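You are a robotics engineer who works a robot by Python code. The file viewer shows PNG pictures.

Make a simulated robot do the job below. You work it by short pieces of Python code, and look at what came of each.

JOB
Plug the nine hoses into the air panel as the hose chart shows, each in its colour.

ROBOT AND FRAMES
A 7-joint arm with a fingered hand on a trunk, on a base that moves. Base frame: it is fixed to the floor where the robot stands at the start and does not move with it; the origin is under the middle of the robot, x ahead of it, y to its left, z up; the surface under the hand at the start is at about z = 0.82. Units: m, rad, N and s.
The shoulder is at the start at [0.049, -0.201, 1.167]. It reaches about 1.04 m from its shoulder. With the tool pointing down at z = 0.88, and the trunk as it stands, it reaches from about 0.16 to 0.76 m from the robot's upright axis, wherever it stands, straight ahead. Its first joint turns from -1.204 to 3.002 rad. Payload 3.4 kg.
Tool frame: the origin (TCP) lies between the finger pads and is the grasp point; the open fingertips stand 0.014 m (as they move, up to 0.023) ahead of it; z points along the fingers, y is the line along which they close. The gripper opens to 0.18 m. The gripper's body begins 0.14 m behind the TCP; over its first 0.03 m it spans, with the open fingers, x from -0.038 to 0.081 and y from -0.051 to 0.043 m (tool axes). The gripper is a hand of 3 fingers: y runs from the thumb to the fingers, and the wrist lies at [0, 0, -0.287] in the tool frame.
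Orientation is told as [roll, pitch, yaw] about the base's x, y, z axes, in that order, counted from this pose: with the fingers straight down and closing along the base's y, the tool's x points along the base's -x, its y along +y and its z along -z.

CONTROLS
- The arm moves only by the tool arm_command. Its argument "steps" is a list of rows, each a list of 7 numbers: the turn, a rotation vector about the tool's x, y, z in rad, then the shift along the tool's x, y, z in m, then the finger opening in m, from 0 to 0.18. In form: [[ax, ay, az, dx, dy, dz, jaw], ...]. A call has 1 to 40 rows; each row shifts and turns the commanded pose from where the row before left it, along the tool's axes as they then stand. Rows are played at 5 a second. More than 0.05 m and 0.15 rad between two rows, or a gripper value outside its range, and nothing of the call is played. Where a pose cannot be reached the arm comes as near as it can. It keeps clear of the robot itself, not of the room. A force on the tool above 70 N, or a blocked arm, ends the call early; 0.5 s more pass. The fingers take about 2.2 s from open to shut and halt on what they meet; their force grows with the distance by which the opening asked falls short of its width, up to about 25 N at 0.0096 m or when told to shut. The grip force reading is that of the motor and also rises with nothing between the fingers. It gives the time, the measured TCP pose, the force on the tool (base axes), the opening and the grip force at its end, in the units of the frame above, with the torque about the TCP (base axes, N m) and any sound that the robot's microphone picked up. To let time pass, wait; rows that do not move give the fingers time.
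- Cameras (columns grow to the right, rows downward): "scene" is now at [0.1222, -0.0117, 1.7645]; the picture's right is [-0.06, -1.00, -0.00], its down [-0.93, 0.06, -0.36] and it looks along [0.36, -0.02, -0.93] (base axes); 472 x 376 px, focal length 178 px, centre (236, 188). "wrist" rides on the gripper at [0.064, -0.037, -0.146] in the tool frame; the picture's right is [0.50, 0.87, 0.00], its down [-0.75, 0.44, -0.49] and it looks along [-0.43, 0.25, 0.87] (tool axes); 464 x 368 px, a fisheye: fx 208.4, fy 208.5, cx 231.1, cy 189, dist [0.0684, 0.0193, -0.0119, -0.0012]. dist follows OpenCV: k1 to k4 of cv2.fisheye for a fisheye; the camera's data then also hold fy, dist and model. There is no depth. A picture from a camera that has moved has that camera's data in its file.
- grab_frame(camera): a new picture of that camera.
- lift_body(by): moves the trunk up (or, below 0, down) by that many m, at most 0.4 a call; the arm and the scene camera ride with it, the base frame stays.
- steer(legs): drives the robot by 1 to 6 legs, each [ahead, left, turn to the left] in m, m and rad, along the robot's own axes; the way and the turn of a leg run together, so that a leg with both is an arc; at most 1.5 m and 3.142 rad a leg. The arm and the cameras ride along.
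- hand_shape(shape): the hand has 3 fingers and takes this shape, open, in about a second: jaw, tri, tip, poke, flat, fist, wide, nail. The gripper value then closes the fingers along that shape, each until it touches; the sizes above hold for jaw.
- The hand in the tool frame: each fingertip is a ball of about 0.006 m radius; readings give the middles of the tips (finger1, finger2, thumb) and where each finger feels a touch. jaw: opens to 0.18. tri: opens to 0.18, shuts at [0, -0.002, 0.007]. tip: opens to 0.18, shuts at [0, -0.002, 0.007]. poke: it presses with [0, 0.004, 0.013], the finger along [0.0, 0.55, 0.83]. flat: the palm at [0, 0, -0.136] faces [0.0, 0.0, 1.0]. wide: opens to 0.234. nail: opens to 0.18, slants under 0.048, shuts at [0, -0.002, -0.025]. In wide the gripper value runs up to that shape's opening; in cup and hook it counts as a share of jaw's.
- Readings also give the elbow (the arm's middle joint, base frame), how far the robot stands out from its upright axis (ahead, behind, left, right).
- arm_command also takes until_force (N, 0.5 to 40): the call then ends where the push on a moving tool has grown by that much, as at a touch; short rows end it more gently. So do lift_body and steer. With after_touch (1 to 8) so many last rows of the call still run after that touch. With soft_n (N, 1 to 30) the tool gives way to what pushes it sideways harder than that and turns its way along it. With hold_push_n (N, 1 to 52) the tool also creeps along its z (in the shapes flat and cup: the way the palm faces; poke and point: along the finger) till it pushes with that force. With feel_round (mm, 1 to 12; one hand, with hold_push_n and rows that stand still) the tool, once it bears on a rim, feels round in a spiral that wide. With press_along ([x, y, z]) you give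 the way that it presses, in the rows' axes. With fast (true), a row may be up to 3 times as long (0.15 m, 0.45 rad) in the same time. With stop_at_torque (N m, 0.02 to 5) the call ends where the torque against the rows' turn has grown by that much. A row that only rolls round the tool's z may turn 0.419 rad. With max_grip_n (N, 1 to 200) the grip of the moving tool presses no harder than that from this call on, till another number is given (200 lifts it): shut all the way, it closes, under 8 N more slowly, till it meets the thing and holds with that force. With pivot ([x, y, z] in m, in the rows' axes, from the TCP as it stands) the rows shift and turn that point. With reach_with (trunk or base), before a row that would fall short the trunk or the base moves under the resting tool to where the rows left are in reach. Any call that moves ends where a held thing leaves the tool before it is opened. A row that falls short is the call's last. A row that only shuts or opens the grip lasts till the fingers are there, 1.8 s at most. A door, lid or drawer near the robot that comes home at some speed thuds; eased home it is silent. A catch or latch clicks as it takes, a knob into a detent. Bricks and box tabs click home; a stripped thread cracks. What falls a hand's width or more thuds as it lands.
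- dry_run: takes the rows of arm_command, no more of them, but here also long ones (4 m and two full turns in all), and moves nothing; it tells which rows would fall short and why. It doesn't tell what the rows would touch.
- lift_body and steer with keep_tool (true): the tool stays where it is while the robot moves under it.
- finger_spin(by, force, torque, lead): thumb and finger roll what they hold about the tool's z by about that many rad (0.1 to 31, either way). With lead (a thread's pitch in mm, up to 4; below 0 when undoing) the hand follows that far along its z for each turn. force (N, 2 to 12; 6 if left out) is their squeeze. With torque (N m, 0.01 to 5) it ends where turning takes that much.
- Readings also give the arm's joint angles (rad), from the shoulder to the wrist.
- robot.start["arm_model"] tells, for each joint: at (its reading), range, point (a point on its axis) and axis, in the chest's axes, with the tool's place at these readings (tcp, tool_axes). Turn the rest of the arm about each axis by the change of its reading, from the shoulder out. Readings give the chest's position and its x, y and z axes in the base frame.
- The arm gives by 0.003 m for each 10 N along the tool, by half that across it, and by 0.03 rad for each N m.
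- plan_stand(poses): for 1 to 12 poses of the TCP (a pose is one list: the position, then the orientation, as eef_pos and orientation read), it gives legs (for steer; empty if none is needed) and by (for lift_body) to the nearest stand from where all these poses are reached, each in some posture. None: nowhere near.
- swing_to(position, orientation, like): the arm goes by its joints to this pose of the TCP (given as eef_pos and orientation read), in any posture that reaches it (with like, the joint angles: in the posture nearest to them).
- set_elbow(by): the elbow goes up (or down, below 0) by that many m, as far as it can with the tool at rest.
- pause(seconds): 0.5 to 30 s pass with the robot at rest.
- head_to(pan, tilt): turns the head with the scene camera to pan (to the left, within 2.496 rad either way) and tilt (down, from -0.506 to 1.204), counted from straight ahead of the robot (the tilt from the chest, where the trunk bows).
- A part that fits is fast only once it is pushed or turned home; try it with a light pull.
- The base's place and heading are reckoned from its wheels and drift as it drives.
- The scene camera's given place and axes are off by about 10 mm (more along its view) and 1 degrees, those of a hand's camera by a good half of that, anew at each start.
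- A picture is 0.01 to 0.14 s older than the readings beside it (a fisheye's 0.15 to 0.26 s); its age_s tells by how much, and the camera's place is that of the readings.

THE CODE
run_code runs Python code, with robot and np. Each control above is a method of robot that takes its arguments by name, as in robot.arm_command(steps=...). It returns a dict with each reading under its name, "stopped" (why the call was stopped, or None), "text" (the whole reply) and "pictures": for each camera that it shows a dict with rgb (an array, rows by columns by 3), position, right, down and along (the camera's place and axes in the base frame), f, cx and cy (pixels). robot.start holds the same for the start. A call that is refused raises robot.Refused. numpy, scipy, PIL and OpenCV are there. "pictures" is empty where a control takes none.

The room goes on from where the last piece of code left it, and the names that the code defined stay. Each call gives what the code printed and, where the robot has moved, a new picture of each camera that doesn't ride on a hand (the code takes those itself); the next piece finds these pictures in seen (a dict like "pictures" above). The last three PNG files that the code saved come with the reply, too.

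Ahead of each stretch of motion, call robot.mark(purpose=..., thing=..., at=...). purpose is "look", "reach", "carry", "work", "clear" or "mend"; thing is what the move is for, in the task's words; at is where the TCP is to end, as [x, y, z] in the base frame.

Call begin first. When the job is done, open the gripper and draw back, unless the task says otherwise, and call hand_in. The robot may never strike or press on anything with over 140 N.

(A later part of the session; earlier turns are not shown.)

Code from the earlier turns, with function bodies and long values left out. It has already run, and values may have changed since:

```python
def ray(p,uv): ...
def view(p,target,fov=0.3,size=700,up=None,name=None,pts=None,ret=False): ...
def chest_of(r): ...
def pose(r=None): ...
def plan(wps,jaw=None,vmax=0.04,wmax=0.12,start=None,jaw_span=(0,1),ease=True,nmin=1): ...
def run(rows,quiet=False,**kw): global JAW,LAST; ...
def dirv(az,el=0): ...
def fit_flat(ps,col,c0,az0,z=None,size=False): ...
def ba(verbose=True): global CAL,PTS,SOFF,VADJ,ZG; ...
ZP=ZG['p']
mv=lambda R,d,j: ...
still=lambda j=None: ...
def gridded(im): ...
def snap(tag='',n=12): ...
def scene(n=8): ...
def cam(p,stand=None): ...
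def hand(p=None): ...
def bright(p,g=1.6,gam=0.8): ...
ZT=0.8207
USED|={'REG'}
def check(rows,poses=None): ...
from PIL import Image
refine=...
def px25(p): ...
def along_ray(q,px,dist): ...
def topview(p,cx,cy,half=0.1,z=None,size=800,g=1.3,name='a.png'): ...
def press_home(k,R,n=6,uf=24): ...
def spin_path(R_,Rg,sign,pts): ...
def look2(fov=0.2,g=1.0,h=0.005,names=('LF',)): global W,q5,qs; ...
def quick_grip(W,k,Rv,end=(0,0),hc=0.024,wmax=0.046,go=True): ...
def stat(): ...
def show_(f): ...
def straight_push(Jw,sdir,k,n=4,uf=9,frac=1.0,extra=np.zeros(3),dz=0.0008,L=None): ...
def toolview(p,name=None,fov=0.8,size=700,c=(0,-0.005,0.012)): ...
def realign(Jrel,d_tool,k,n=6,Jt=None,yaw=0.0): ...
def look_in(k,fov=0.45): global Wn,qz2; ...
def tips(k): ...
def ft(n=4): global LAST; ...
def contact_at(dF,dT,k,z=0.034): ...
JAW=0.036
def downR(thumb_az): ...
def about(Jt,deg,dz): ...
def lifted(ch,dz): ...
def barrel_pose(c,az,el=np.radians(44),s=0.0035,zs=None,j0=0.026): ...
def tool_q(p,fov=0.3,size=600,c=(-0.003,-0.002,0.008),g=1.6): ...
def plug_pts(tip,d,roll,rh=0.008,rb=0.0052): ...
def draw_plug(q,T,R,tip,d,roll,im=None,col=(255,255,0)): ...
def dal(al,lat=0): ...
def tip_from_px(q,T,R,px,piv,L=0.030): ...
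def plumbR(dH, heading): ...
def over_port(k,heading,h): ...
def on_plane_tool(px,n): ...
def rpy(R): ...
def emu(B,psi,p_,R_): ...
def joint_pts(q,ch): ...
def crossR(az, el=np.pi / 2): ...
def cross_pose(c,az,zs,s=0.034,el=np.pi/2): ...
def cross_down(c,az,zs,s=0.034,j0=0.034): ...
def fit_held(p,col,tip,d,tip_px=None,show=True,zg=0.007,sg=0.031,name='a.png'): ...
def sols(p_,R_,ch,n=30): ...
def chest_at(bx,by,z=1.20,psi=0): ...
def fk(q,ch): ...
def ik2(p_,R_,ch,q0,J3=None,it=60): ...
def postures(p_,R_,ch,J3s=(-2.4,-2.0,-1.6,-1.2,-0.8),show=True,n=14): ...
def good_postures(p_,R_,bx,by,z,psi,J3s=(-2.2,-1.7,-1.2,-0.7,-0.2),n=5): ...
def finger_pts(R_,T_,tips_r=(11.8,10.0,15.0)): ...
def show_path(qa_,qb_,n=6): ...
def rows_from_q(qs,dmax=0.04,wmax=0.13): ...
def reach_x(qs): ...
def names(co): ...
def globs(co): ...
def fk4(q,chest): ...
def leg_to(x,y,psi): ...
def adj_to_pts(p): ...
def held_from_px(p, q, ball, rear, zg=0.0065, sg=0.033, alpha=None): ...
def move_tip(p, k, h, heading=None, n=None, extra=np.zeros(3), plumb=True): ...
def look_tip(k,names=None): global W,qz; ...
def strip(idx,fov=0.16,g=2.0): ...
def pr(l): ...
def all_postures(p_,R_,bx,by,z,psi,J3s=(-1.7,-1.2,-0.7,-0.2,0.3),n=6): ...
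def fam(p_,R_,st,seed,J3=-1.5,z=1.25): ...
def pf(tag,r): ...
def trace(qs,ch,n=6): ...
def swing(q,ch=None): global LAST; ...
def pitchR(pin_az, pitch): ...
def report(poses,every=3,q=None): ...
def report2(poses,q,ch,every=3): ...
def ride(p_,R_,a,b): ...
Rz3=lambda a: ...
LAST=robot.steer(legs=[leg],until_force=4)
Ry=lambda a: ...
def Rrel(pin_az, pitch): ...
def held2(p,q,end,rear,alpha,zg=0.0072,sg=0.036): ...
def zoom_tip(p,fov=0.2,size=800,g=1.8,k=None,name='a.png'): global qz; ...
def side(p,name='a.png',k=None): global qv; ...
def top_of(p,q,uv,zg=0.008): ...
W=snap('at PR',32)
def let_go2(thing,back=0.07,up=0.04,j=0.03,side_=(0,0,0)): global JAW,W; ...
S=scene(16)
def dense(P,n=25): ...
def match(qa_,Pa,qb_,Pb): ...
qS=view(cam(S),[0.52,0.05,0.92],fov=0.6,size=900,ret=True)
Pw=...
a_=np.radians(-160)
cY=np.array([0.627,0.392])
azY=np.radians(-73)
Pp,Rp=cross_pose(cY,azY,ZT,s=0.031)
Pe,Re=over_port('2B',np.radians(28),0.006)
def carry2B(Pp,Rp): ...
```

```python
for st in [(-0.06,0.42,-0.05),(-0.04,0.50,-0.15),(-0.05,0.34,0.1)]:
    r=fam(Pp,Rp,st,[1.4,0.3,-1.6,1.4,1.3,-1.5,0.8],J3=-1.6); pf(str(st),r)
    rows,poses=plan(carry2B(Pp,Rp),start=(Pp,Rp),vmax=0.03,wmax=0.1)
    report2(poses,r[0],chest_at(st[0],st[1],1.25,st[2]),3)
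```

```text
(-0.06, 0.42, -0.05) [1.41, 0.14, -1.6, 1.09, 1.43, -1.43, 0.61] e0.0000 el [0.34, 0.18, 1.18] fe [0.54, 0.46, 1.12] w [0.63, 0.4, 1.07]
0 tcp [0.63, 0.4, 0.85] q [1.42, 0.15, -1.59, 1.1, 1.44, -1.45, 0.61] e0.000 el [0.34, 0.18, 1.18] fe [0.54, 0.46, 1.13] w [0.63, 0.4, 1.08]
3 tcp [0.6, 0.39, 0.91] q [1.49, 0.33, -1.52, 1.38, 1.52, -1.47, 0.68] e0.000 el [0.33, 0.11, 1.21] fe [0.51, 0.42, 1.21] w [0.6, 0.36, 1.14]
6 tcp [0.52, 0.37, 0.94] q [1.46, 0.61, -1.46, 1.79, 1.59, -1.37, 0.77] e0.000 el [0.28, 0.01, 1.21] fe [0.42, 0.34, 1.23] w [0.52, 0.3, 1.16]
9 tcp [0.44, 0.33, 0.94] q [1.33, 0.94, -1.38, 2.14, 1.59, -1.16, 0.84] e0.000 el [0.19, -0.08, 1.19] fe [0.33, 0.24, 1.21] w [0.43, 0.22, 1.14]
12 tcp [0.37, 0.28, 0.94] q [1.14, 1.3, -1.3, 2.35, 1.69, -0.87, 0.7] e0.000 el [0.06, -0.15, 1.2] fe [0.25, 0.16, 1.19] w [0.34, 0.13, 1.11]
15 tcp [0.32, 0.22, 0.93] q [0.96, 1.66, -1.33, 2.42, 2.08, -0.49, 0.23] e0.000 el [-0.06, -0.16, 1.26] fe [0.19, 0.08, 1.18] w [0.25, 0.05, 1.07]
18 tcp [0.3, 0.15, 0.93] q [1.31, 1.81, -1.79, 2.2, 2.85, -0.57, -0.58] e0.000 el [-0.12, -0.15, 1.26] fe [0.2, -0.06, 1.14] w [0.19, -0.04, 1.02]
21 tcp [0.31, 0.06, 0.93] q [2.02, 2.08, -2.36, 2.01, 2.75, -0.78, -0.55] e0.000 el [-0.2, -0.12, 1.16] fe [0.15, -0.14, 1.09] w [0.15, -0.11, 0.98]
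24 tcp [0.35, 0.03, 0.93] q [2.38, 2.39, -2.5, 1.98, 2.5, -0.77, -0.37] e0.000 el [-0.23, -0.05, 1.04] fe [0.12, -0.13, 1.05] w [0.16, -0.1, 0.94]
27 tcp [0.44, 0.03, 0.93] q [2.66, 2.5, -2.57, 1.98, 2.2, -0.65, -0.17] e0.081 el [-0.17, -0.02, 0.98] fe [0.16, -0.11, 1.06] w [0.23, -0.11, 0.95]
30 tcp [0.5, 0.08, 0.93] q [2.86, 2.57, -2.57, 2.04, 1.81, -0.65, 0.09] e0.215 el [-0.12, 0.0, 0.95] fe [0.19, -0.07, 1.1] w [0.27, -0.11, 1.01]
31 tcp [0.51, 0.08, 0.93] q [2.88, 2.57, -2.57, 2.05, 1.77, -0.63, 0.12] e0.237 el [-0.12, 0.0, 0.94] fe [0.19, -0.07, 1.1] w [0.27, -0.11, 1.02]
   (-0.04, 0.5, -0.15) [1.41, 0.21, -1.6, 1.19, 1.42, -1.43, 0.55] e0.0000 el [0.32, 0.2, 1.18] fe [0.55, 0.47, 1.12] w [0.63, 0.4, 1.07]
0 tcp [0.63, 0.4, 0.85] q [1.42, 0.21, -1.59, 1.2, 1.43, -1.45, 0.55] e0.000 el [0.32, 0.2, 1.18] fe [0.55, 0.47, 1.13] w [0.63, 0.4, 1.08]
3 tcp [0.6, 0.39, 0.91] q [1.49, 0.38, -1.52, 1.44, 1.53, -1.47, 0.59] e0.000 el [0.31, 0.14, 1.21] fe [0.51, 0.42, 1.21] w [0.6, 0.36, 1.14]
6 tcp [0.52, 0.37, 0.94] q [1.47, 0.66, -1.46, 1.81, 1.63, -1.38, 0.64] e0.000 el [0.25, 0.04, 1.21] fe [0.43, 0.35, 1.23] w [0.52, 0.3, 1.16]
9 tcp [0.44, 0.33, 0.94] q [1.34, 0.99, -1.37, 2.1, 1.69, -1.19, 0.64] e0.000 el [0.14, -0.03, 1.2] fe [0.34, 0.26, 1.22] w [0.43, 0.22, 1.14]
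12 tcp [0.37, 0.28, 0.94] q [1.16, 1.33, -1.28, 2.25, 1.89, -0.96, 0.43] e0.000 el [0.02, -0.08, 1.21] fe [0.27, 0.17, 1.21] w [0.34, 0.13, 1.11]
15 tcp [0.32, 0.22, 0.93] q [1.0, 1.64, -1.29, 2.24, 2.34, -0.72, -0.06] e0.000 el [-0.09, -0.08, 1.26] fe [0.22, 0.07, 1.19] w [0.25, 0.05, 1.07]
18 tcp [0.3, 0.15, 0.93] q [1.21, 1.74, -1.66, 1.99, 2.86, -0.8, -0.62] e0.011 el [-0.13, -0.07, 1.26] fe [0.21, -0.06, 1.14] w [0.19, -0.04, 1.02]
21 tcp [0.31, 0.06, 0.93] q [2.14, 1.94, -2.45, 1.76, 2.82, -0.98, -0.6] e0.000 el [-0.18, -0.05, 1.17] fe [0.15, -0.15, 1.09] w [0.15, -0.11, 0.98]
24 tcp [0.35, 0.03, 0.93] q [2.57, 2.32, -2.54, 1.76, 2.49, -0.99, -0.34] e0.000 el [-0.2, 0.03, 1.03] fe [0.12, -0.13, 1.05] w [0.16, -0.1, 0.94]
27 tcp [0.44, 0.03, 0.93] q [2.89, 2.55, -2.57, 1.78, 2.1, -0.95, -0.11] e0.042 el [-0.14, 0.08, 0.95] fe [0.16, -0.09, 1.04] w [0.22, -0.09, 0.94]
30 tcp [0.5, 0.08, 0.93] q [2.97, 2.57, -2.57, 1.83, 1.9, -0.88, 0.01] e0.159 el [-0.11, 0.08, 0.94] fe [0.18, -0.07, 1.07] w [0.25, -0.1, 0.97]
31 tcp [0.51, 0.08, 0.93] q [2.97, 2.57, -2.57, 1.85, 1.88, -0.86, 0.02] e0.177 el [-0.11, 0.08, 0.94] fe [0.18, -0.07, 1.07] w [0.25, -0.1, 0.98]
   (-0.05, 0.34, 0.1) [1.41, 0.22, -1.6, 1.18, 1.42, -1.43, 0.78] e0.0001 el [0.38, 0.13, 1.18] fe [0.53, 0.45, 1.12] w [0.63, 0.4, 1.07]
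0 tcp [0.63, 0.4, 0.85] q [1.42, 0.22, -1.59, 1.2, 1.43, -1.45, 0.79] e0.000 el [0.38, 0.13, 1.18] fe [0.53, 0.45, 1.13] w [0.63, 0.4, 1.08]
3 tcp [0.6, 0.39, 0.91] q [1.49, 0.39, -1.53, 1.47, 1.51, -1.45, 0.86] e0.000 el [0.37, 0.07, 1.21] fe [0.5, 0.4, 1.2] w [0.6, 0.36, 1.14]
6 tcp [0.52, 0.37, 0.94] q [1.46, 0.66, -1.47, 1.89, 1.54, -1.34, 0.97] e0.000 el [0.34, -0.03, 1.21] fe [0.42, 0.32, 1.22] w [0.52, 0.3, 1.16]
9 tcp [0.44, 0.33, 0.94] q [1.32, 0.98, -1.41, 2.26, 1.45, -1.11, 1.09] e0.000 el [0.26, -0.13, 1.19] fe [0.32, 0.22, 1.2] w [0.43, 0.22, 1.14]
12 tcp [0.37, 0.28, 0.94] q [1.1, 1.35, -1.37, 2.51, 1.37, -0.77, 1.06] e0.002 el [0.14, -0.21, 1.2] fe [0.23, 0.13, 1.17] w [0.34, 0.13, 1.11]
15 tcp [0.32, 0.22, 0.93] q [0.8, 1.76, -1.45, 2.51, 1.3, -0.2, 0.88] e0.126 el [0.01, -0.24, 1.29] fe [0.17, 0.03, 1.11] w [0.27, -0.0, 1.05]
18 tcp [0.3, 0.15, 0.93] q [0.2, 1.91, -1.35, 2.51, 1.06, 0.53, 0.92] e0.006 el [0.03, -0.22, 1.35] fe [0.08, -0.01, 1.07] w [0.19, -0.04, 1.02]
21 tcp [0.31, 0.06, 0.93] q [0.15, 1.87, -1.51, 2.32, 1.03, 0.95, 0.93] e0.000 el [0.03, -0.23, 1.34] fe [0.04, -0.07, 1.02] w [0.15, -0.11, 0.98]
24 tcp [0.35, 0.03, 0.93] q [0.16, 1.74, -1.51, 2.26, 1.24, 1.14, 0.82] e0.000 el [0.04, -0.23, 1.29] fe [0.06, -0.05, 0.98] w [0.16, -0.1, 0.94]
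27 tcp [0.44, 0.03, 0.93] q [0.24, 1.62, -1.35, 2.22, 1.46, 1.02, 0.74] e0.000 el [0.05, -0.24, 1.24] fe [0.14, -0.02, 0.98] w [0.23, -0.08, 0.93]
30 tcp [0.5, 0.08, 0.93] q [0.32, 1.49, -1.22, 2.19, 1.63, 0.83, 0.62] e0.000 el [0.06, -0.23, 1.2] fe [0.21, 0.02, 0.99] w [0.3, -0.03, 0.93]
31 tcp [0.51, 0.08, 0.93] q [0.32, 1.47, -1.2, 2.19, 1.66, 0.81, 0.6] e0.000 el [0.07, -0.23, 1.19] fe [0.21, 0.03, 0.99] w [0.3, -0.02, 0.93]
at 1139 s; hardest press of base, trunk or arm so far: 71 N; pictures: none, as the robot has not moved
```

```python
SP=(-0.03,0.42,0.0)
r=fam(Pp,Rp,SP,[1.4,0.3,-1.6,1.4,1.3,-1.5,0.8],J3=-1.6); pf('pick',r)
w1=(np.array([0.57,0.39,0.94]),pitchR(-92,10))
rows,poses=plan([(Pp+[0,0,0.04],Rp),w1],start=(Pp,Rp),vmax=0.03,wmax=0.1); q1=report2(poses,r[0],chest_at(SP[0],SP[1],1.25,SP[2]),9)
for B_ in [(-0.22,0.33,0.0),(-0.25,0.30,0.1)]:
    p2,R2=ride(*w1,SP,B_); print('--',B_,p2.round(3))
    wps=[([0.29,0.22,0.935],pitchR(-115,40)),([0.28,0.10,0.93],pitchR(-135,68)),([0.33,0.01,0.925],pitchR(-148,86)),(Pe-dirv(np.radians(28))*0.12,Re),(Pe,Re)]
    rows,poses=plan(wps,start=(p2,R2),vmax=0.03,wmax=0.1); report2(poses,q1,chest_at(B_[0],B_[1],1.25,B_[2]),2)
```

```text
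pick [1.4, 0.3, -1.6, 1.33, 1.41, -1.44, 0.75] e0.0000 el [0.37, 0.14, 1.18] fe [0.54, 0.45, 1.12] w [0.63, 0.4, 1.07]
0 tcp [0.63, 0.4, 0.84] q [1.42, 0.3, -1.6, 1.34, 1.42, -1.45, 0.75] e0.000 el [0.37, 0.14, 1.18] fe [0.54, 0.45, 1.13] w [0.63, 0.4, 1.08]
6 tcp [0.57, 0.39, 0.94] q [1.51, 0.55, -1.51, 1.74, 1.56, -1.43, 0.86] e0.000 el [0.34, 0.05, 1.22] fe [0.47, 0.38, 1.23] w [0.57, 0.35, 1.17]
-- (-0.22, 0.33, 0.0) [0.38 0.3  0.94]
0 tcp [0.37, 0.3, 0.94] q [1.51, 0.59, -1.51, 1.78, 1.56, -1.4, 0.89] e0.000 el [0.15, -0.05, 1.22] fe [0.27, 0.28, 1.23] w [0.37, 0.25, 1.17]
2 tcp [0.34, 0.28, 0.94] q [1.44, 0.77, -1.48, 1.99, 1.51, -1.27, 1.01] e0.000 el [0.11, -0.11, 1.21] fe [0.22, 0.23, 1.21] w [0.33, 0.21, 1.16]
4 tcp [0.31, 0.26, 0.94] q [1.34, 0.96, -1.43, 2.17, 1.43, -1.1, 1.11] e0.000 el [0.05, -0.16, 1.19] fe [0.17, 0.17, 1.19] w [0.28, 0.15, 1.14]
6 tcp [0.29, 0.23, 0.94] q [1.21, 1.15, -1.38, 2.28, 1.37, -0.9, 1.15] e0.000 el [-0.02, -0.2, 1.19] fe [0.13, 0.12, 1.17] w [0.24, 0.1, 1.12]
8 tcp [0.29, 0.2, 0.93] q [1.07, 1.31, -1.36, 2.34, 1.28, -0.65, 1.18] e0.000 el [-0.08, -0.23, 1.19] fe [0.09, 0.08, 1.14] w [0.21, 0.06, 1.1]
10 tcp [0.28, 0.16, 0.93] q [0.91, 1.46, -1.36, 2.36, 1.14, -0.34, 1.23] e0.000 el [-0.13, -0.24, 1.21] fe [0.06, 0.04, 1.1] w [0.17, 0.01, 1.07]
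12 tcp [0.28, 0.12, 0.93] q [-0.25, 1.51, -0.41, 2.28, 0.59, 0.0, 1.66] e0.000 el [-0.17, -0.25, 1.21] fe [0.02, -0.02, 1.02] w [0.14, -0.03, 1.04]
14 tcp [0.28, 0.08, 0.93] q [-0.68, 1.31, -0.0, 2.18, 0.42, 0.15, 1.71] e0.000 el [-0.23, -0.24, 1.16] fe [0.0, -0.04, 0.97] w [0.12, -0.07, 1.0]
16 tcp [0.31, 0.03, 0.93] q [-0.58, 1.18, -0.06, 2.03, 0.44, 0.29, 1.65] e0.000 el [-0.25, -0.22, 1.11] fe [0.01, -0.07, 0.93] w [0.12, -0.11, 0.96]
18 tcp [0.35, 0.01, 0.93] q [-0.36, 1.03, -0.19, 1.93, 0.47, 0.31, 1.58] e0.000 el [-0.24, -0.19, 1.05] fe [0.05, -0.05, 0.9] w [0.15, -0.11, 0.94]
20 tcp [0.41, 0.03, 0.93] q [-0.13, 0.92, -0.32, 1.84, 0.48, 0.24, 1.53] e0.000 el [-0.2, -0.17, 1.01] fe [0.1, -0.01, 0.89] w [0.2, -0.08, 0.93]
22 tcp [0.46, 0.05, 0.93] q [0.08, 0.87, -0.46, 1.74, 0.5, 0.19, 1.51] e0.000 el [-0.15, -0.15, 0.99] fe [0.15, 0.01, 0.89] w [0.25, -0.06, 0.93]
24 tcp [0.5, 0.08, 0.93] q [0.24, 0.8, -0.56, 1.66, 0.52, 0.15, 1.49] e0.000 el [-0.11, -0.13, 0.98] fe [0.2, 0.04, 0.9] w [0.3, -0.03, 0.93]
25 tcp [0.51, 0.08, 0.93] q [0.26, 0.78, -0.58, 1.64, 0.52, 0.14, 1.48] e0.000 el [-0.1, -0.13, 0.98] fe [0.21, 0.04, 0.9] w [0.3, -0.02, 0.93]
-- (-0.25, 0.3, 0.1) [0.35 0.33 0.94]
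0 tcp [0.35, 0.33, 0.94] q [1.51, 0.59, -1.51, 1.78, 1.56, -1.4, 0.89] e0.000 el [0.15, -0.04, 1.22] fe [0.24, 0.3, 1.23] w [0.35, 0.28, 1.17]
2 tcp [0.33, 0.3, 0.94] q [1.45, 0.76, -1.48, 1.96, 1.5, -1.27, 1.01] e0.000 el [0.12, -0.1, 1.21] fe [0.21, 0.24, 1.22] w [0.32, 0.23, 1.16]
4 tcp [0.31, 0.27, 0.94] q [1.35, 0.95, -1.43, 2.12, 1.43, -1.12, 1.12] e0.000 el [0.07, -0.16, 1.19] fe [0.17, 0.18, 1.2] w [0.28, 0.17, 1.14]
6 tcp [0.29, 0.24, 0.94] q [1.23, 1.13, -1.39, 2.24, 1.35, -0.93, 1.2] e0.000 el [0.01, -0.21, 1.19] fe [0.13, 0.13, 1.17] w [0.25, 0.12, 1.13]
8 tcp [0.29, 0.21, 0.93] q [1.09, 1.3, -1.36, 2.31, 1.24, -0.69, 1.26] e0.000 el [-0.05, -0.24, 1.19] fe [0.1, 0.08, 1.14] w [0.21, 0.07, 1.1]
10 tcp [0.28, 0.17, 0.93] q [0.91, 1.46, -1.36, 2.35, 1.0, -0.37, 1.4] e0.000 el [-0.1, -0.26, 1.21] fe [0.06, 0.03, 1.09] w [0.18, 0.02, 1.07]
12 tcp [0.28, 0.13, 0.93] q [-0.34, 1.48, -0.33, 2.19, -0.02, 0.01, 2.27] e0.000 el [-0.15, -0.27, 1.2] fe [0.04, -0.06, 0.98] w [0.15, -0.03, 1.04]
14 tcp [0.28, 0.08, 0.93] q [-0.67, 1.21, 0.03, 2.13, -0.03, 0.11, 2.14] e0.000 el [-0.23, -0.26, 1.13] fe [0.02, -0.07, 0.94] w [0.12, -0.06, 1.01]
16 tcp [0.3, 0.03, 0.93] q [-0.61, 1.02, 0.05, 2.0, 0.02, 0.24, 2.0] e0.000 el [-0.26, -0.23, 1.07] fe [0.02, -0.08, 0.9] w [0.12, -0.11, 0.97]
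18 tcp [0.35, 0.01, 0.93] q [-0.42, 0.87, -0.04, 1.89, 0.08, 0.27, 1.88] e0.000 el [-0.25, -0.19, 1.01] fe [0.05, -0.06, 0.87] w [0.15, -0.11, 0.94]
20 tcp [0.4, 0.03, 0.93] q [-0.2, 0.79, -0.16, 1.79, 0.12, 0.21, 1.8] e0.000 el [-0.21, -0.16, 0.98] fe [0.11, -0.03, 0.87] w [0.2, -0.08, 0.93]
22 tcp [0.46, 0.05, 0.93] q [0.0, 0.77, -0.3, 1.69, 0.17, 0.17, 1.77] e0.000 el [-0.15, -0.15, 0.97] fe [0.16, -0.0, 0.87] w [0.25, -0.06, 0.93]
24 tcp [0.5, 0.08, 0.93] q [0.16, 0.72, -0.41, 1.6, 0.21, 0.14, 1.72] e0.000 el [-0.11, -0.13, 0.96] fe [0.2, 0.03, 0.87] w [0.3, -0.03, 0.93]
25 tcp [0.51, 0.08, 0.93] q [0.19, 0.71, -0.43, 1.58, 0.23, 0.13, 1.71] e0.000 el [-0.1, -0.12, 0.96] fe [0.21, 0.04, 0.87] w [0.3, -0.02, 0.93]
at 1139 s; hardest press of base, trunk or arm so far: 71 N; pictures: none, as the robot has not moved
```

```python
qn=np.array(LAST['joint angles']); chn=chest_of(LAST); print(qn)
qg=fam(Pp+[0,0,0.12],Rp,SP,[1.4,0.3,-1.6,1.4,1.3,-1.5,0.8],J3=-1.6)[0]; print(qg.round(2))
qv1=np.array([1.85,1.3,-2.15,2.3,0.3,-1.5,-1.2]); qv2=np.array([2.05,0.75,-1.9,2.1,1.45,-1.7,0.0])
trace([qn,qv1,qv2,qg],chn,4)
rows,poses=rows_from_q([qn,qv1,qv2,qg],dmax=0.045,wmax=0.145); print(len(rows)); report(poses,5); check(rows)
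```

```text
[ 1.194  1.325 -2.087  1.726 -1.515 -1.075 -1.871]
[ 1.61  0.33 -1.6   1.4   1.58 -1.54  0.78]
  tcp [ 0.4  -0.1   1.06] z [ 0.96 -0.16  0.21] w [ 0.18 -0.06  1.01] fe [ 0.12 -0.14  0.94] el [-0.11 -0.24  1.2 ] cam [ 0.24 -0.07  1.1 ]
  tcp [ 0.41 -0.15  1.1 ] z [ 0.9  -0.42  0.08] w [ 0.2  -0.05  1.08] fe [ 0.13 -0.09  0.99] el [-0.1  -0.24  1.22] cam [ 0.26 -0.11  1.16]
  tcp [ 0.4  -0.17  1.1 ] z [ 0.81 -0.56 -0.17] w [ 0.21 -0.04  1.14] fe [ 0.13 -0.03  1.05] el [-0.09 -0.24  1.24] cam [ 0.25 -0.14  1.17]
  tcp [ 0.36 -0.15  1.07] z [ 0.68 -0.57 -0.47] w [ 0.2  -0.02  1.18] fe [0.11 0.02 1.11] el [-0.09 -0.24  1.26] cam [ 0.23 -0.13  1.17]
  tcp [ 0.38 -0.11  1.07] z [ 0.6  -0.54 -0.59] w [0.24 0.01 1.21] fe [0.14 0.06 1.15] el [-0.05 -0.22  1.28] cam [ 0.25 -0.09  1.16]
  tcp [ 0.38 -0.06  1.07] z [ 0.51 -0.5  -0.71] w [0.27 0.05 1.23] fe [0.16 0.1  1.2 ] el [-0.   -0.19  1.31] cam [ 0.25 -0.04  1.17]
  tcp [ 0.37 -0.    1.08] z [ 0.39 -0.44 -0.81] w [0.28 0.1  1.26] fe [0.17 0.15 1.25] el [ 0.03 -0.16  1.34] cam [0.25 0.03 1.18]
  tcp [0.35 0.06 1.09] z [ 0.26 -0.4  -0.88] w [0.29 0.16 1.29] fe [0.17 0.21 1.3 ] el [ 0.06 -0.12  1.37] cam [0.24 0.11 1.2 ]
  tcp [0.38 0.11 1.06] z [ 0.21 -0.32 -0.92] w [0.33 0.18 1.27] fe [0.22 0.24 1.29] el [ 0.1  -0.09  1.34] cam [0.28 0.16 1.18]
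  tcp [0.41 0.16 1.03] z [ 0.15 -0.22 -0.96] w [0.37 0.21 1.25] fe [0.27 0.27 1.28] el [ 0.13 -0.06  1.32] cam [0.32 0.21 1.15]
  tcp [0.43 0.21 0.99] z [ 0.08 -0.12 -0.99] w [0.41 0.24 1.22] fe [0.31 0.3  1.26] el [ 0.15 -0.02  1.28] cam [0.35 0.27 1.13]
  tcp [0.44 0.27 0.95] z [-0.    0.01 -1.  ] w [0.44 0.27 1.18] fe [0.34 0.32 1.24] el [0.17 0.02 1.25] cam [0.39 0.32 1.1 ]
35
0 tcp [0.36, -0.05, 0.97] q [1.11, 1.33, -1.97, 1.72, -1.5, -1.05, -1.83] e0.000 el [-0.12, -0.24, 1.18] fe [0.1, -0.2, 0.9] w [0.14, -0.08, 0.94]
5 tcp [0.41, -0.11, 1.07] q [0.94, 1.34, -1.58, 1.88, -1.02, -1.1, -1.73] e0.000 el [-0.13, -0.24, 1.17] fe [0.13, -0.13, 0.94] w [0.18, -0.06, 1.03]
10 tcp [0.41, -0.16, 1.1] q [0.91, 1.31, -1.35, 2.05, -0.45, -1.26, -1.64] e0.000 el [-0.12, -0.24, 1.17] fe [0.14, -0.05, 1.01] w [0.21, -0.05, 1.11]
15 tcp [0.37, -0.16, 1.07] q [0.95, 1.28, -1.17, 2.25, 0.17, -1.55, -1.47] e0.000 el [-0.1, -0.24, 1.17] fe [0.13, 0.03, 1.1] w [0.21, -0.03, 1.17]
20 tcp [0.39, -0.08, 1.07] q [1.15, 1.01, -1.12, 2.16, 0.57, -1.86, -0.99] e0.000 el [-0.01, -0.19, 1.16] fe [0.18, 0.11, 1.18] w [0.26, 0.04, 1.23]
25 tcp [0.35, 0.05, 1.08] q [1.67, 0.79, -1.47, 2.09, 1.27, -1.96, -0.1] e0.000 el [0.08, -0.14, 1.27] fe [0.18, 0.2, 1.29] w [0.29, 0.15, 1.29]
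30 tcp [0.42, 0.17, 1.01] q [1.77, 0.51, -1.7, 1.68, 1.51, -1.62, 0.43] e0.000 el [0.14, -0.05, 1.3] fe [0.29, 0.27, 1.27] w [0.39, 0.21, 1.24]
34 tcp [0.44, 0.26, 0.95] q [1.64, 0.33, -1.66, 1.38, 1.63, -1.5, 0.75] e0.000 el [0.17, 0.02, 1.26] fe [0.35, 0.32, 1.24] w [0.44, 0.26, 1.18]
35 every row is in reach
at 1139 s; hardest press of base, trunk or arm so far: 71 N; pictures: scene
```

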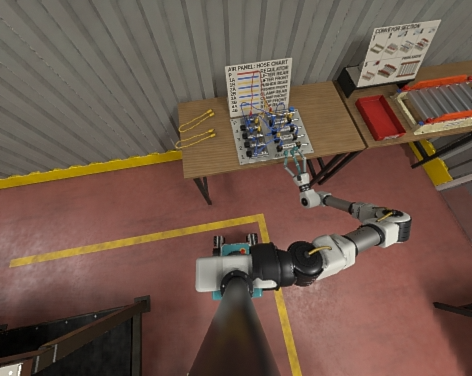

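```python
qg=fam(Pp+[0,0,0.235],Rp,SP,[1.4,0.3,-1.6,1.4,1.3,-1.5,0.8],J3=-1.75)[0]; print(qg.round(2))
qv1=np.array([1.85,1.3,-2.15,2.3,0.3,-1.55,-1.2]); qv2=np.array([2.1,0.72,-1.9,2.1,1.5,-1.75,0.0])
rows,poses=rows_from_q([qn,qv1,qv2,qg],dmax=0.045,wmax=0.145); report(poses,5)
rows=[list(r[:6])+[0.034] for r in rows]
robot.mark(purpose='reach',thing='yellow hose for 2B',at=[float(v) for v in Pp])
if check(rows):
    run(rows,quiet=True); print(LAST['stopped'],LAST['eef_pos'],LAST['joint angles'])
    if not LAST['stopped']:
        LAST=robot.steer(legs=[leg_to(*SP)]); print(LAST['stopped'],LAST['eef_pos'],LAST['robot x, y, heading'])
        CUR=9; SOFF[9]=np.zeros(3)
W=snap('over Y',12); topview(W,0.66,0.42,half=0.2,z=ZT+0.007,name='a.png')
```

```text
[ 1.9   0.29 -1.75  1.34  1.87 -1.55  0.72]
0 tcp [0.36, -0.05, 0.97] q [1.11, 1.33, -1.97, 1.72, -1.5, -1.05, -1.83] e0.000 el [-0.12, -0.24, 1.18] fe [0.1, -0.2, 0.9] w [0.14, -0.08, 0.94]
5 tcp [0.41, -0.12, 1.07] q [0.94, 1.34, -1.58, 1.88, -1.02, -1.11, -1.73] e0.000 el [-0.13, -0.24, 1.17] fe [0.13, -0.13, 0.94] w [0.18, -0.06, 1.03]
10 tcp [0.41, -0.17, 1.11] q [0.91, 1.31, -1.35, 2.05, -0.46, -1.29, -1.63] e0.000 el [-0.12, -0.24, 1.17] fe [0.14, -0.05, 1.01] w [0.21, -0.05, 1.11]
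15 tcp [0.36, -0.17, 1.08] q [0.94, 1.28, -1.16, 2.25, 0.15, -1.59, -1.47] e0.000 el [-0.1, -0.23, 1.17] fe [0.13, 0.03, 1.1] w [0.21, -0.03, 1.18]
20 tcp [0.38, -0.08, 1.08] q [1.18, 0.99, -1.12, 2.16, 0.58, -1.92, -0.99] e0.000 el [0.0, -0.19, 1.16] fe [0.18, 0.12, 1.19] w [0.26, 0.04, 1.24]
25 tcp [0.34, 0.06, 1.11] q [1.82, 0.75, -1.59, 2.07, 1.38, -1.95, -0.03] e0.000 el [0.08, -0.12, 1.31] fe [0.18, 0.22, 1.32] w [0.29, 0.16, 1.31]
30 tcp [0.41, 0.17, 1.08] q [1.93, 0.48, -1.75, 1.63, 1.69, -1.66, 0.43] e0.000 el [0.13, -0.04, 1.35] fe [0.29, 0.28, 1.34] w [0.39, 0.22, 1.31]
34 tcp [0.44, 0.26, 1.06] q [1.85, 0.31, -1.68, 1.33, 1.82, -1.59, 0.72] e0.000 el [0.16, 0.02, 1.33] fe [0.35, 0.32, 1.35] w [0.44, 0.26, 1.29]
35 every row is in reach
None [0.4389, 0.2642, 1.0614] [1.833, 0.323, -1.623, 1.379, 1.777, -1.627, 0.761]
None [0.6282, 0.3847, 1.0613] [-0.0332, 0.4207, 0.002]
at 1149 s; hardest press of base, trunk or arm so far: 71 N; pictures: scene, a.png
```

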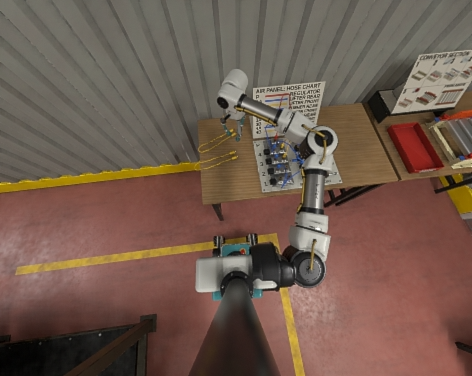

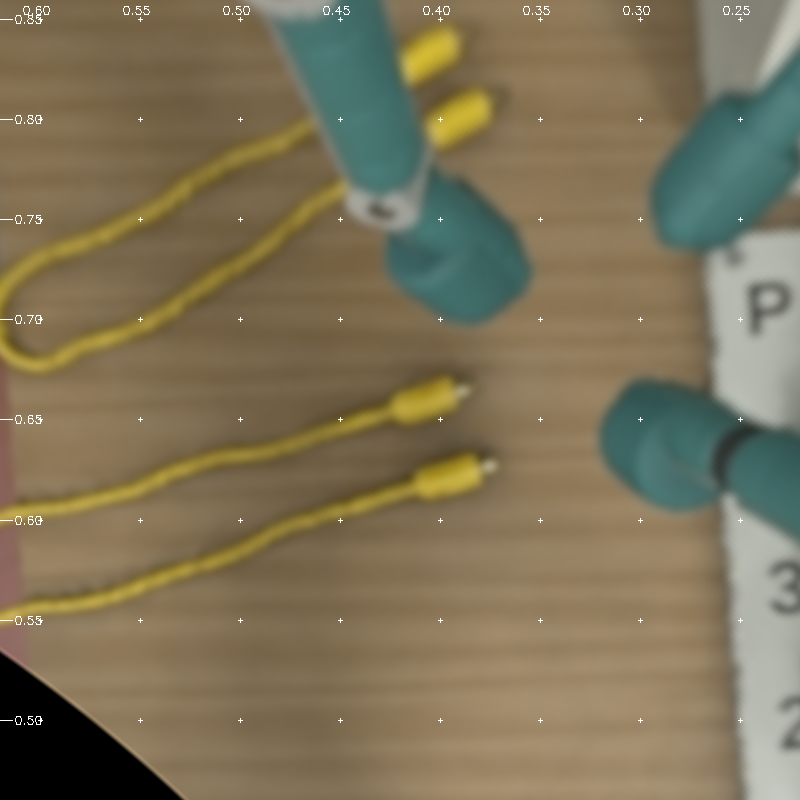

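```python
r=fit_flat([cam(W)],'y',(0.621,0.396),np.radians(-76)); print(r)
cY=r[0][:2]; azY=r[0][2]
P,Rg=cross_pose(cY,azY,ZT,s=0.031)
rows,poses=plan([(P+[0,0,0.03],Rg)],jaw=0.034,vmax=0.035)
if check(rows,poses): run(rows+[still(0.034)]*2,quiet=True,max_grip_n=10)
W1=snap('near Y',12)
r=fit_flat([cam(W1)],'y',cY,azY); print(r, LAST['eef_pos'],P)
topview(W1,0.62,0.40,half=0.05,z=ZT+0.007,name='b.png')
```

```text
(array([ 0.62160772,  0.3973577 , -1.2818526 ]), np.float64(4.7207226812839505))
8 every row is in reach | model: end [ 1.54  0.3  -1.71  1.38  1.54 -1.4   0.8 ] err 0.0000
(array([ 0.62064726,  0.39814134, -1.26170409]), np.float64(12.467119846343994)) [0.6252, 0.4016, 0.8656] [0.62520882 0.4010363  0.8352    ]
at 1151 s; hardest press of base, trunk or arm so far: 71 N; pictures: scene, b.png
```

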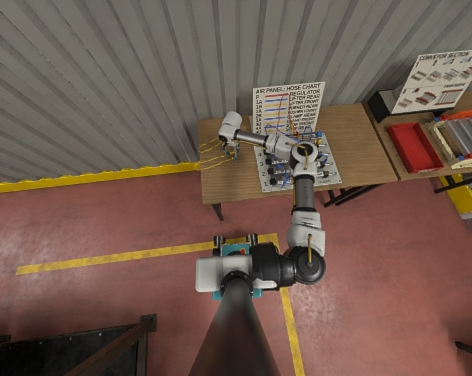

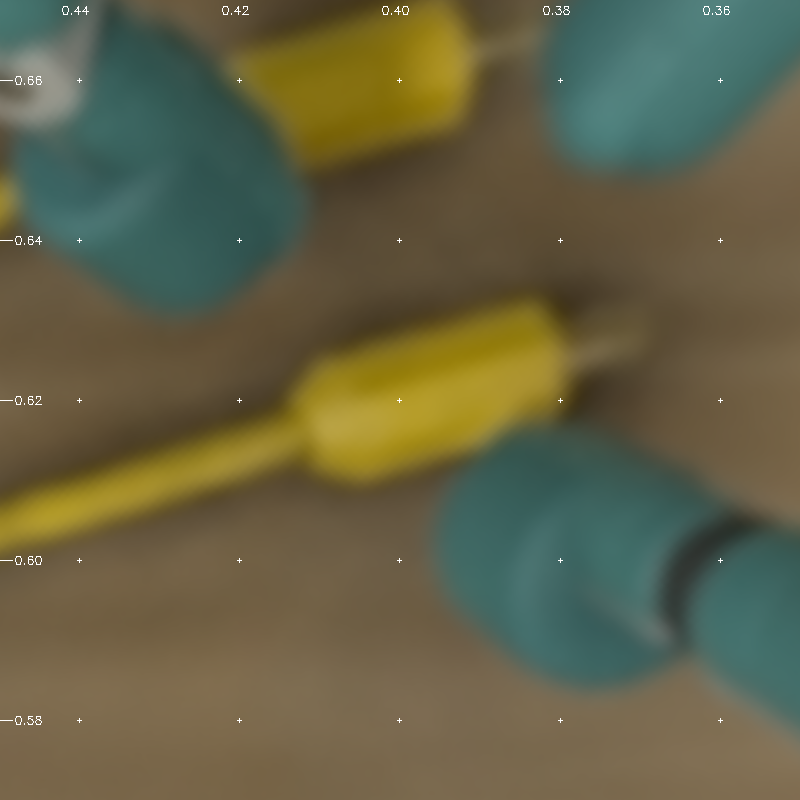

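```python
cY=np.array([0.6208,0.3972]); azY=np.radians(-73)
if cross_down(cY,azY,ZT,s=0.0315):
    T,R=pose(); fz=(LAST.get('mean force') or LAST['contact_force'])[2]
    print(fz,LAST.get('touch'))
W2=snap('down Y',12)
q,T_,R_=tool_q(W2,fov=0.5,size=800,c=(-0.008,-0.004,0.008),g=1.3); Image.fromarray(gridded(np.ascontiguousarray(np.asarray(q['rgb']).astype(np.uint8)))).save('a.png')
r=fit_flat([cam(W2)],'y',cY,azY); Th,Rh=hand(W2); c=np.r_[r[0][:2],ZP]; d=dirv(r[0][2]); print('tip',(Rh.T@(c+d*0.0285-Th)*1000).round(1))
```

```text
7 every row is in reach | model: end [ 1.47  0.29 -1.69  1.35  1.48 -1.39  0.78] err 0.0000
None w 0.0347 0.0 F [-0.24, 0.34, 2.15] [[0.0207, 0.012, 0.0072], [-0.0203, 0.0125, 0.0079], [-0.0002, -0.0231, 0.007]] touch [[0.0209, 0.0115, 0.0144], [-0.0209, 0.0122, 0.0143], [0.0023, -0.0256, 0.0139]] pinch [0.6238 0.3993 0.8279] None
z [0.6242, 0.4013, 0.8342] target [0.6242 0.4014 0.8352]
2.15 [[0.0209, 0.0115, 0.0144], [-0.0209, 0.0122, 0.0143], [0.0023, -0.0256, 0.0139]]
tip [-30.7  -6.6   7.2]
at 1154 s; hardest press of base, trunk or arm so far: 71 N; pictures: scene, a.png
```

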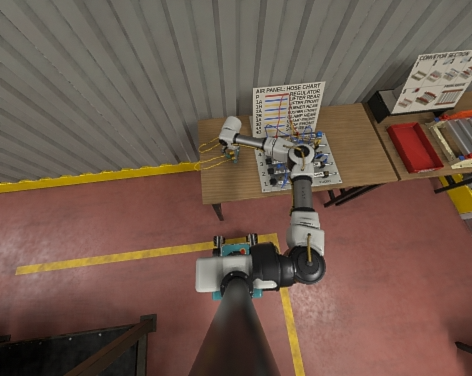

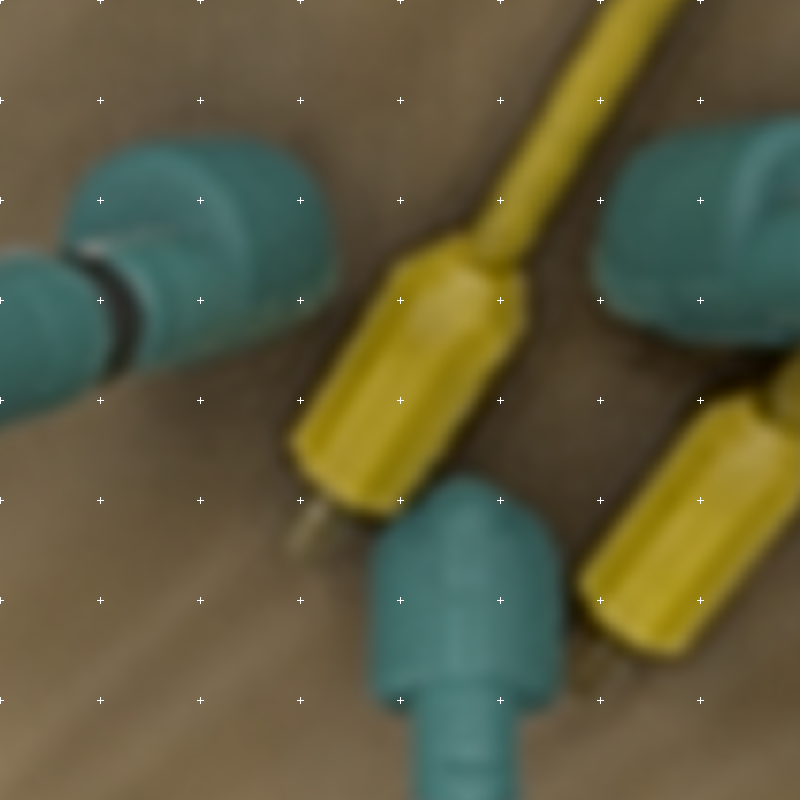

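```python
T,R=pose()
run([mv(R,[0,0,0.001],0.030),still(0.022),still(0.009),still(0.009),still(0.009)],quiet=True,max_grip_n=10); stat()
W2=snap('closed Y',12)
q,T_,R_=tool_q(W2,fov=0.5,size=800,c=(-0.008,-0.004,0.008),g=1.8); Image.fromarray(gridded(np.ascontiguousarray(np.asarray(q['rgb']).astype(np.uint8)))).save('a.png')
r=fit_flat([cam(W2)],'y',cY,azY-0.2); Th,Rh=hand(W2); c=np.r_[r[0][:2],ZP]; d=dirv(r[0][2]); print('tip',(Rh.T@(c+d*0.0285-Th)*1000).round(1),np.degrees(np.arctan2(*(Rh.T@d)[1::-1])))
```

```text
None w 0.0223 8.9 F [-0.01, -0.05, -0.09] [[0.0086, 0.0058, 0.0051], [-0.0082, 0.0057, 0.0047], [0.0001, -0.0165, 0.0063]] touch [[0.0087, 0.0012, 0.0042], [-0.0077, 0.0011, 0.0037], [-0.0001, -0.0134, 0.0074]] pinch [0.6242 0.3982 0.8274] None
tip [-33.5  -8.6   7.1] -176.3298742868549
at 1155 s; hardest press of base, trunk or arm so far: 71 N; pictures: scene, a.png
```

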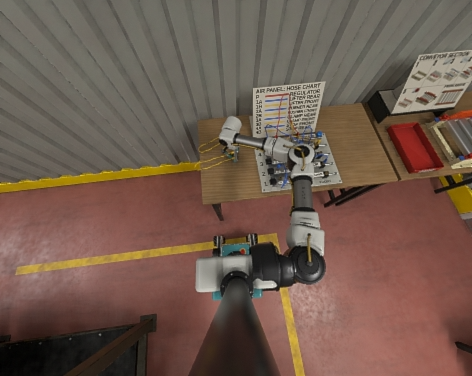

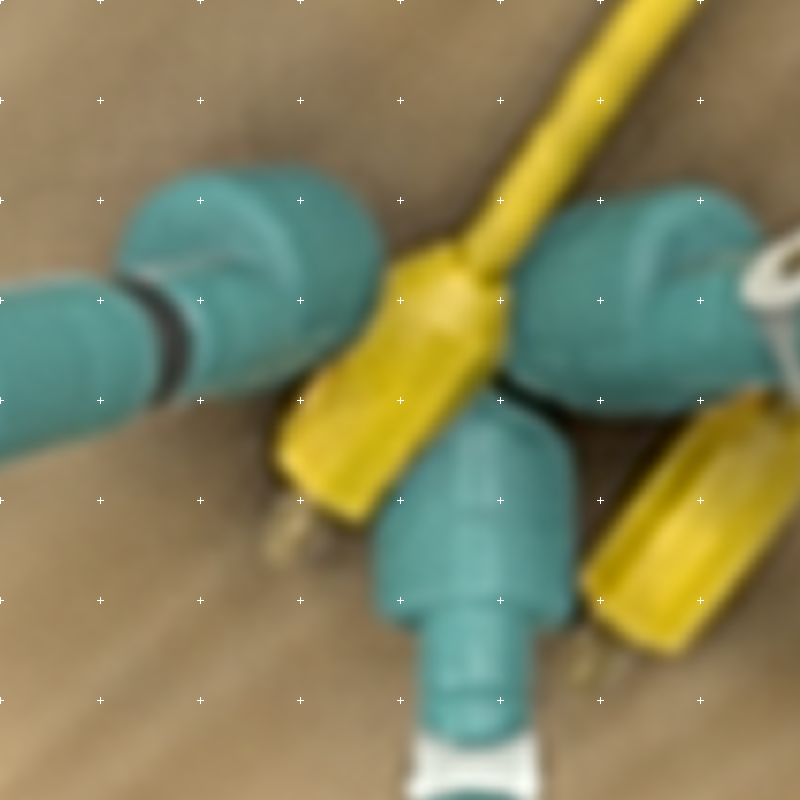

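```python
tipH=np.array([-0.0335,-0.0086,0.0071]); a_=np.radians(-176.3); dH=np.array([np.cos(a_),np.sin(a_),0.0]); PORT='2B'
T,R=pose()
w1=(np.array([0.575,0.385,0.94]),pitchR(-88,10))
rows,poses=plan([(T+[0,0,0.035],R),w1],vmax=0.025,wmax=0.1)
robot.mark(purpose='carry',thing='yellow hose plug to 2B',at=[0.505,0.085,0.92])
if check(rows,poses): run(rows+[still()]*2,quiet=True); stat()
W=snap('lift Y',8)
SB=(-0.2,0.33,0.0)
if LAST['gripper_width']>0.015:
    LAST=robot.steer(legs=[leg_to(*SB)]); print(LAST['stopped'],LAST['eef_pos'],LAST['robot x, y, heading'],LAST['contact_force'],LAST['gripper_width'])
    CUR=10; SOFF[10]=np.zeros(3)
W=snap('back Y',12)
Image.fromarray(np.asarray(bright(cam(W),1.3)['rgb']).astype(np.uint8)).resize((928,736),Image.BICUBIC).save('b.png')
q,T_,R_=tool_q(W,fov=0.4,size=800,c=tipH-dH*0.02,g=1.3); Image.fromarray(draw_plug(q,T_,R_,tipH,dH,0.0,col=(255,0,0))).save('a.png')
S=scene(12); view(cam(S),[0.52,0.3,0.88],fov=0.8,size=900,name='c.png')
```

```text
8 every row is in reach | model: end [ 1.58  0.54 -1.57  1.7   1.62 -1.4   1.05] err 0.0000
None w 0.0232 10.2 F [-0.42, 0.31, -0.21] [[0.0094, 0.0045, 0.005], [-0.0075, 0.0053, 0.0045], [0.0002, -0.0173, 0.0063]] touch [[0.0095, 0.0013, 0.0038], [-0.007, 0.002, 0.0042], [-0.0004, -0.0143, 0.0066]] pinch [0.5734 0.385  0.9339] None
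None [0.4111, 0.2979, 0.9414] [-0.1962, 0.3306, -0.003] [-0.7, 0.9, 0.3] 0.0232
at 1160 s; hardest press of base, trunk or arm so far: 71 N; pictures: scene, b.png, a.png, c.png
```

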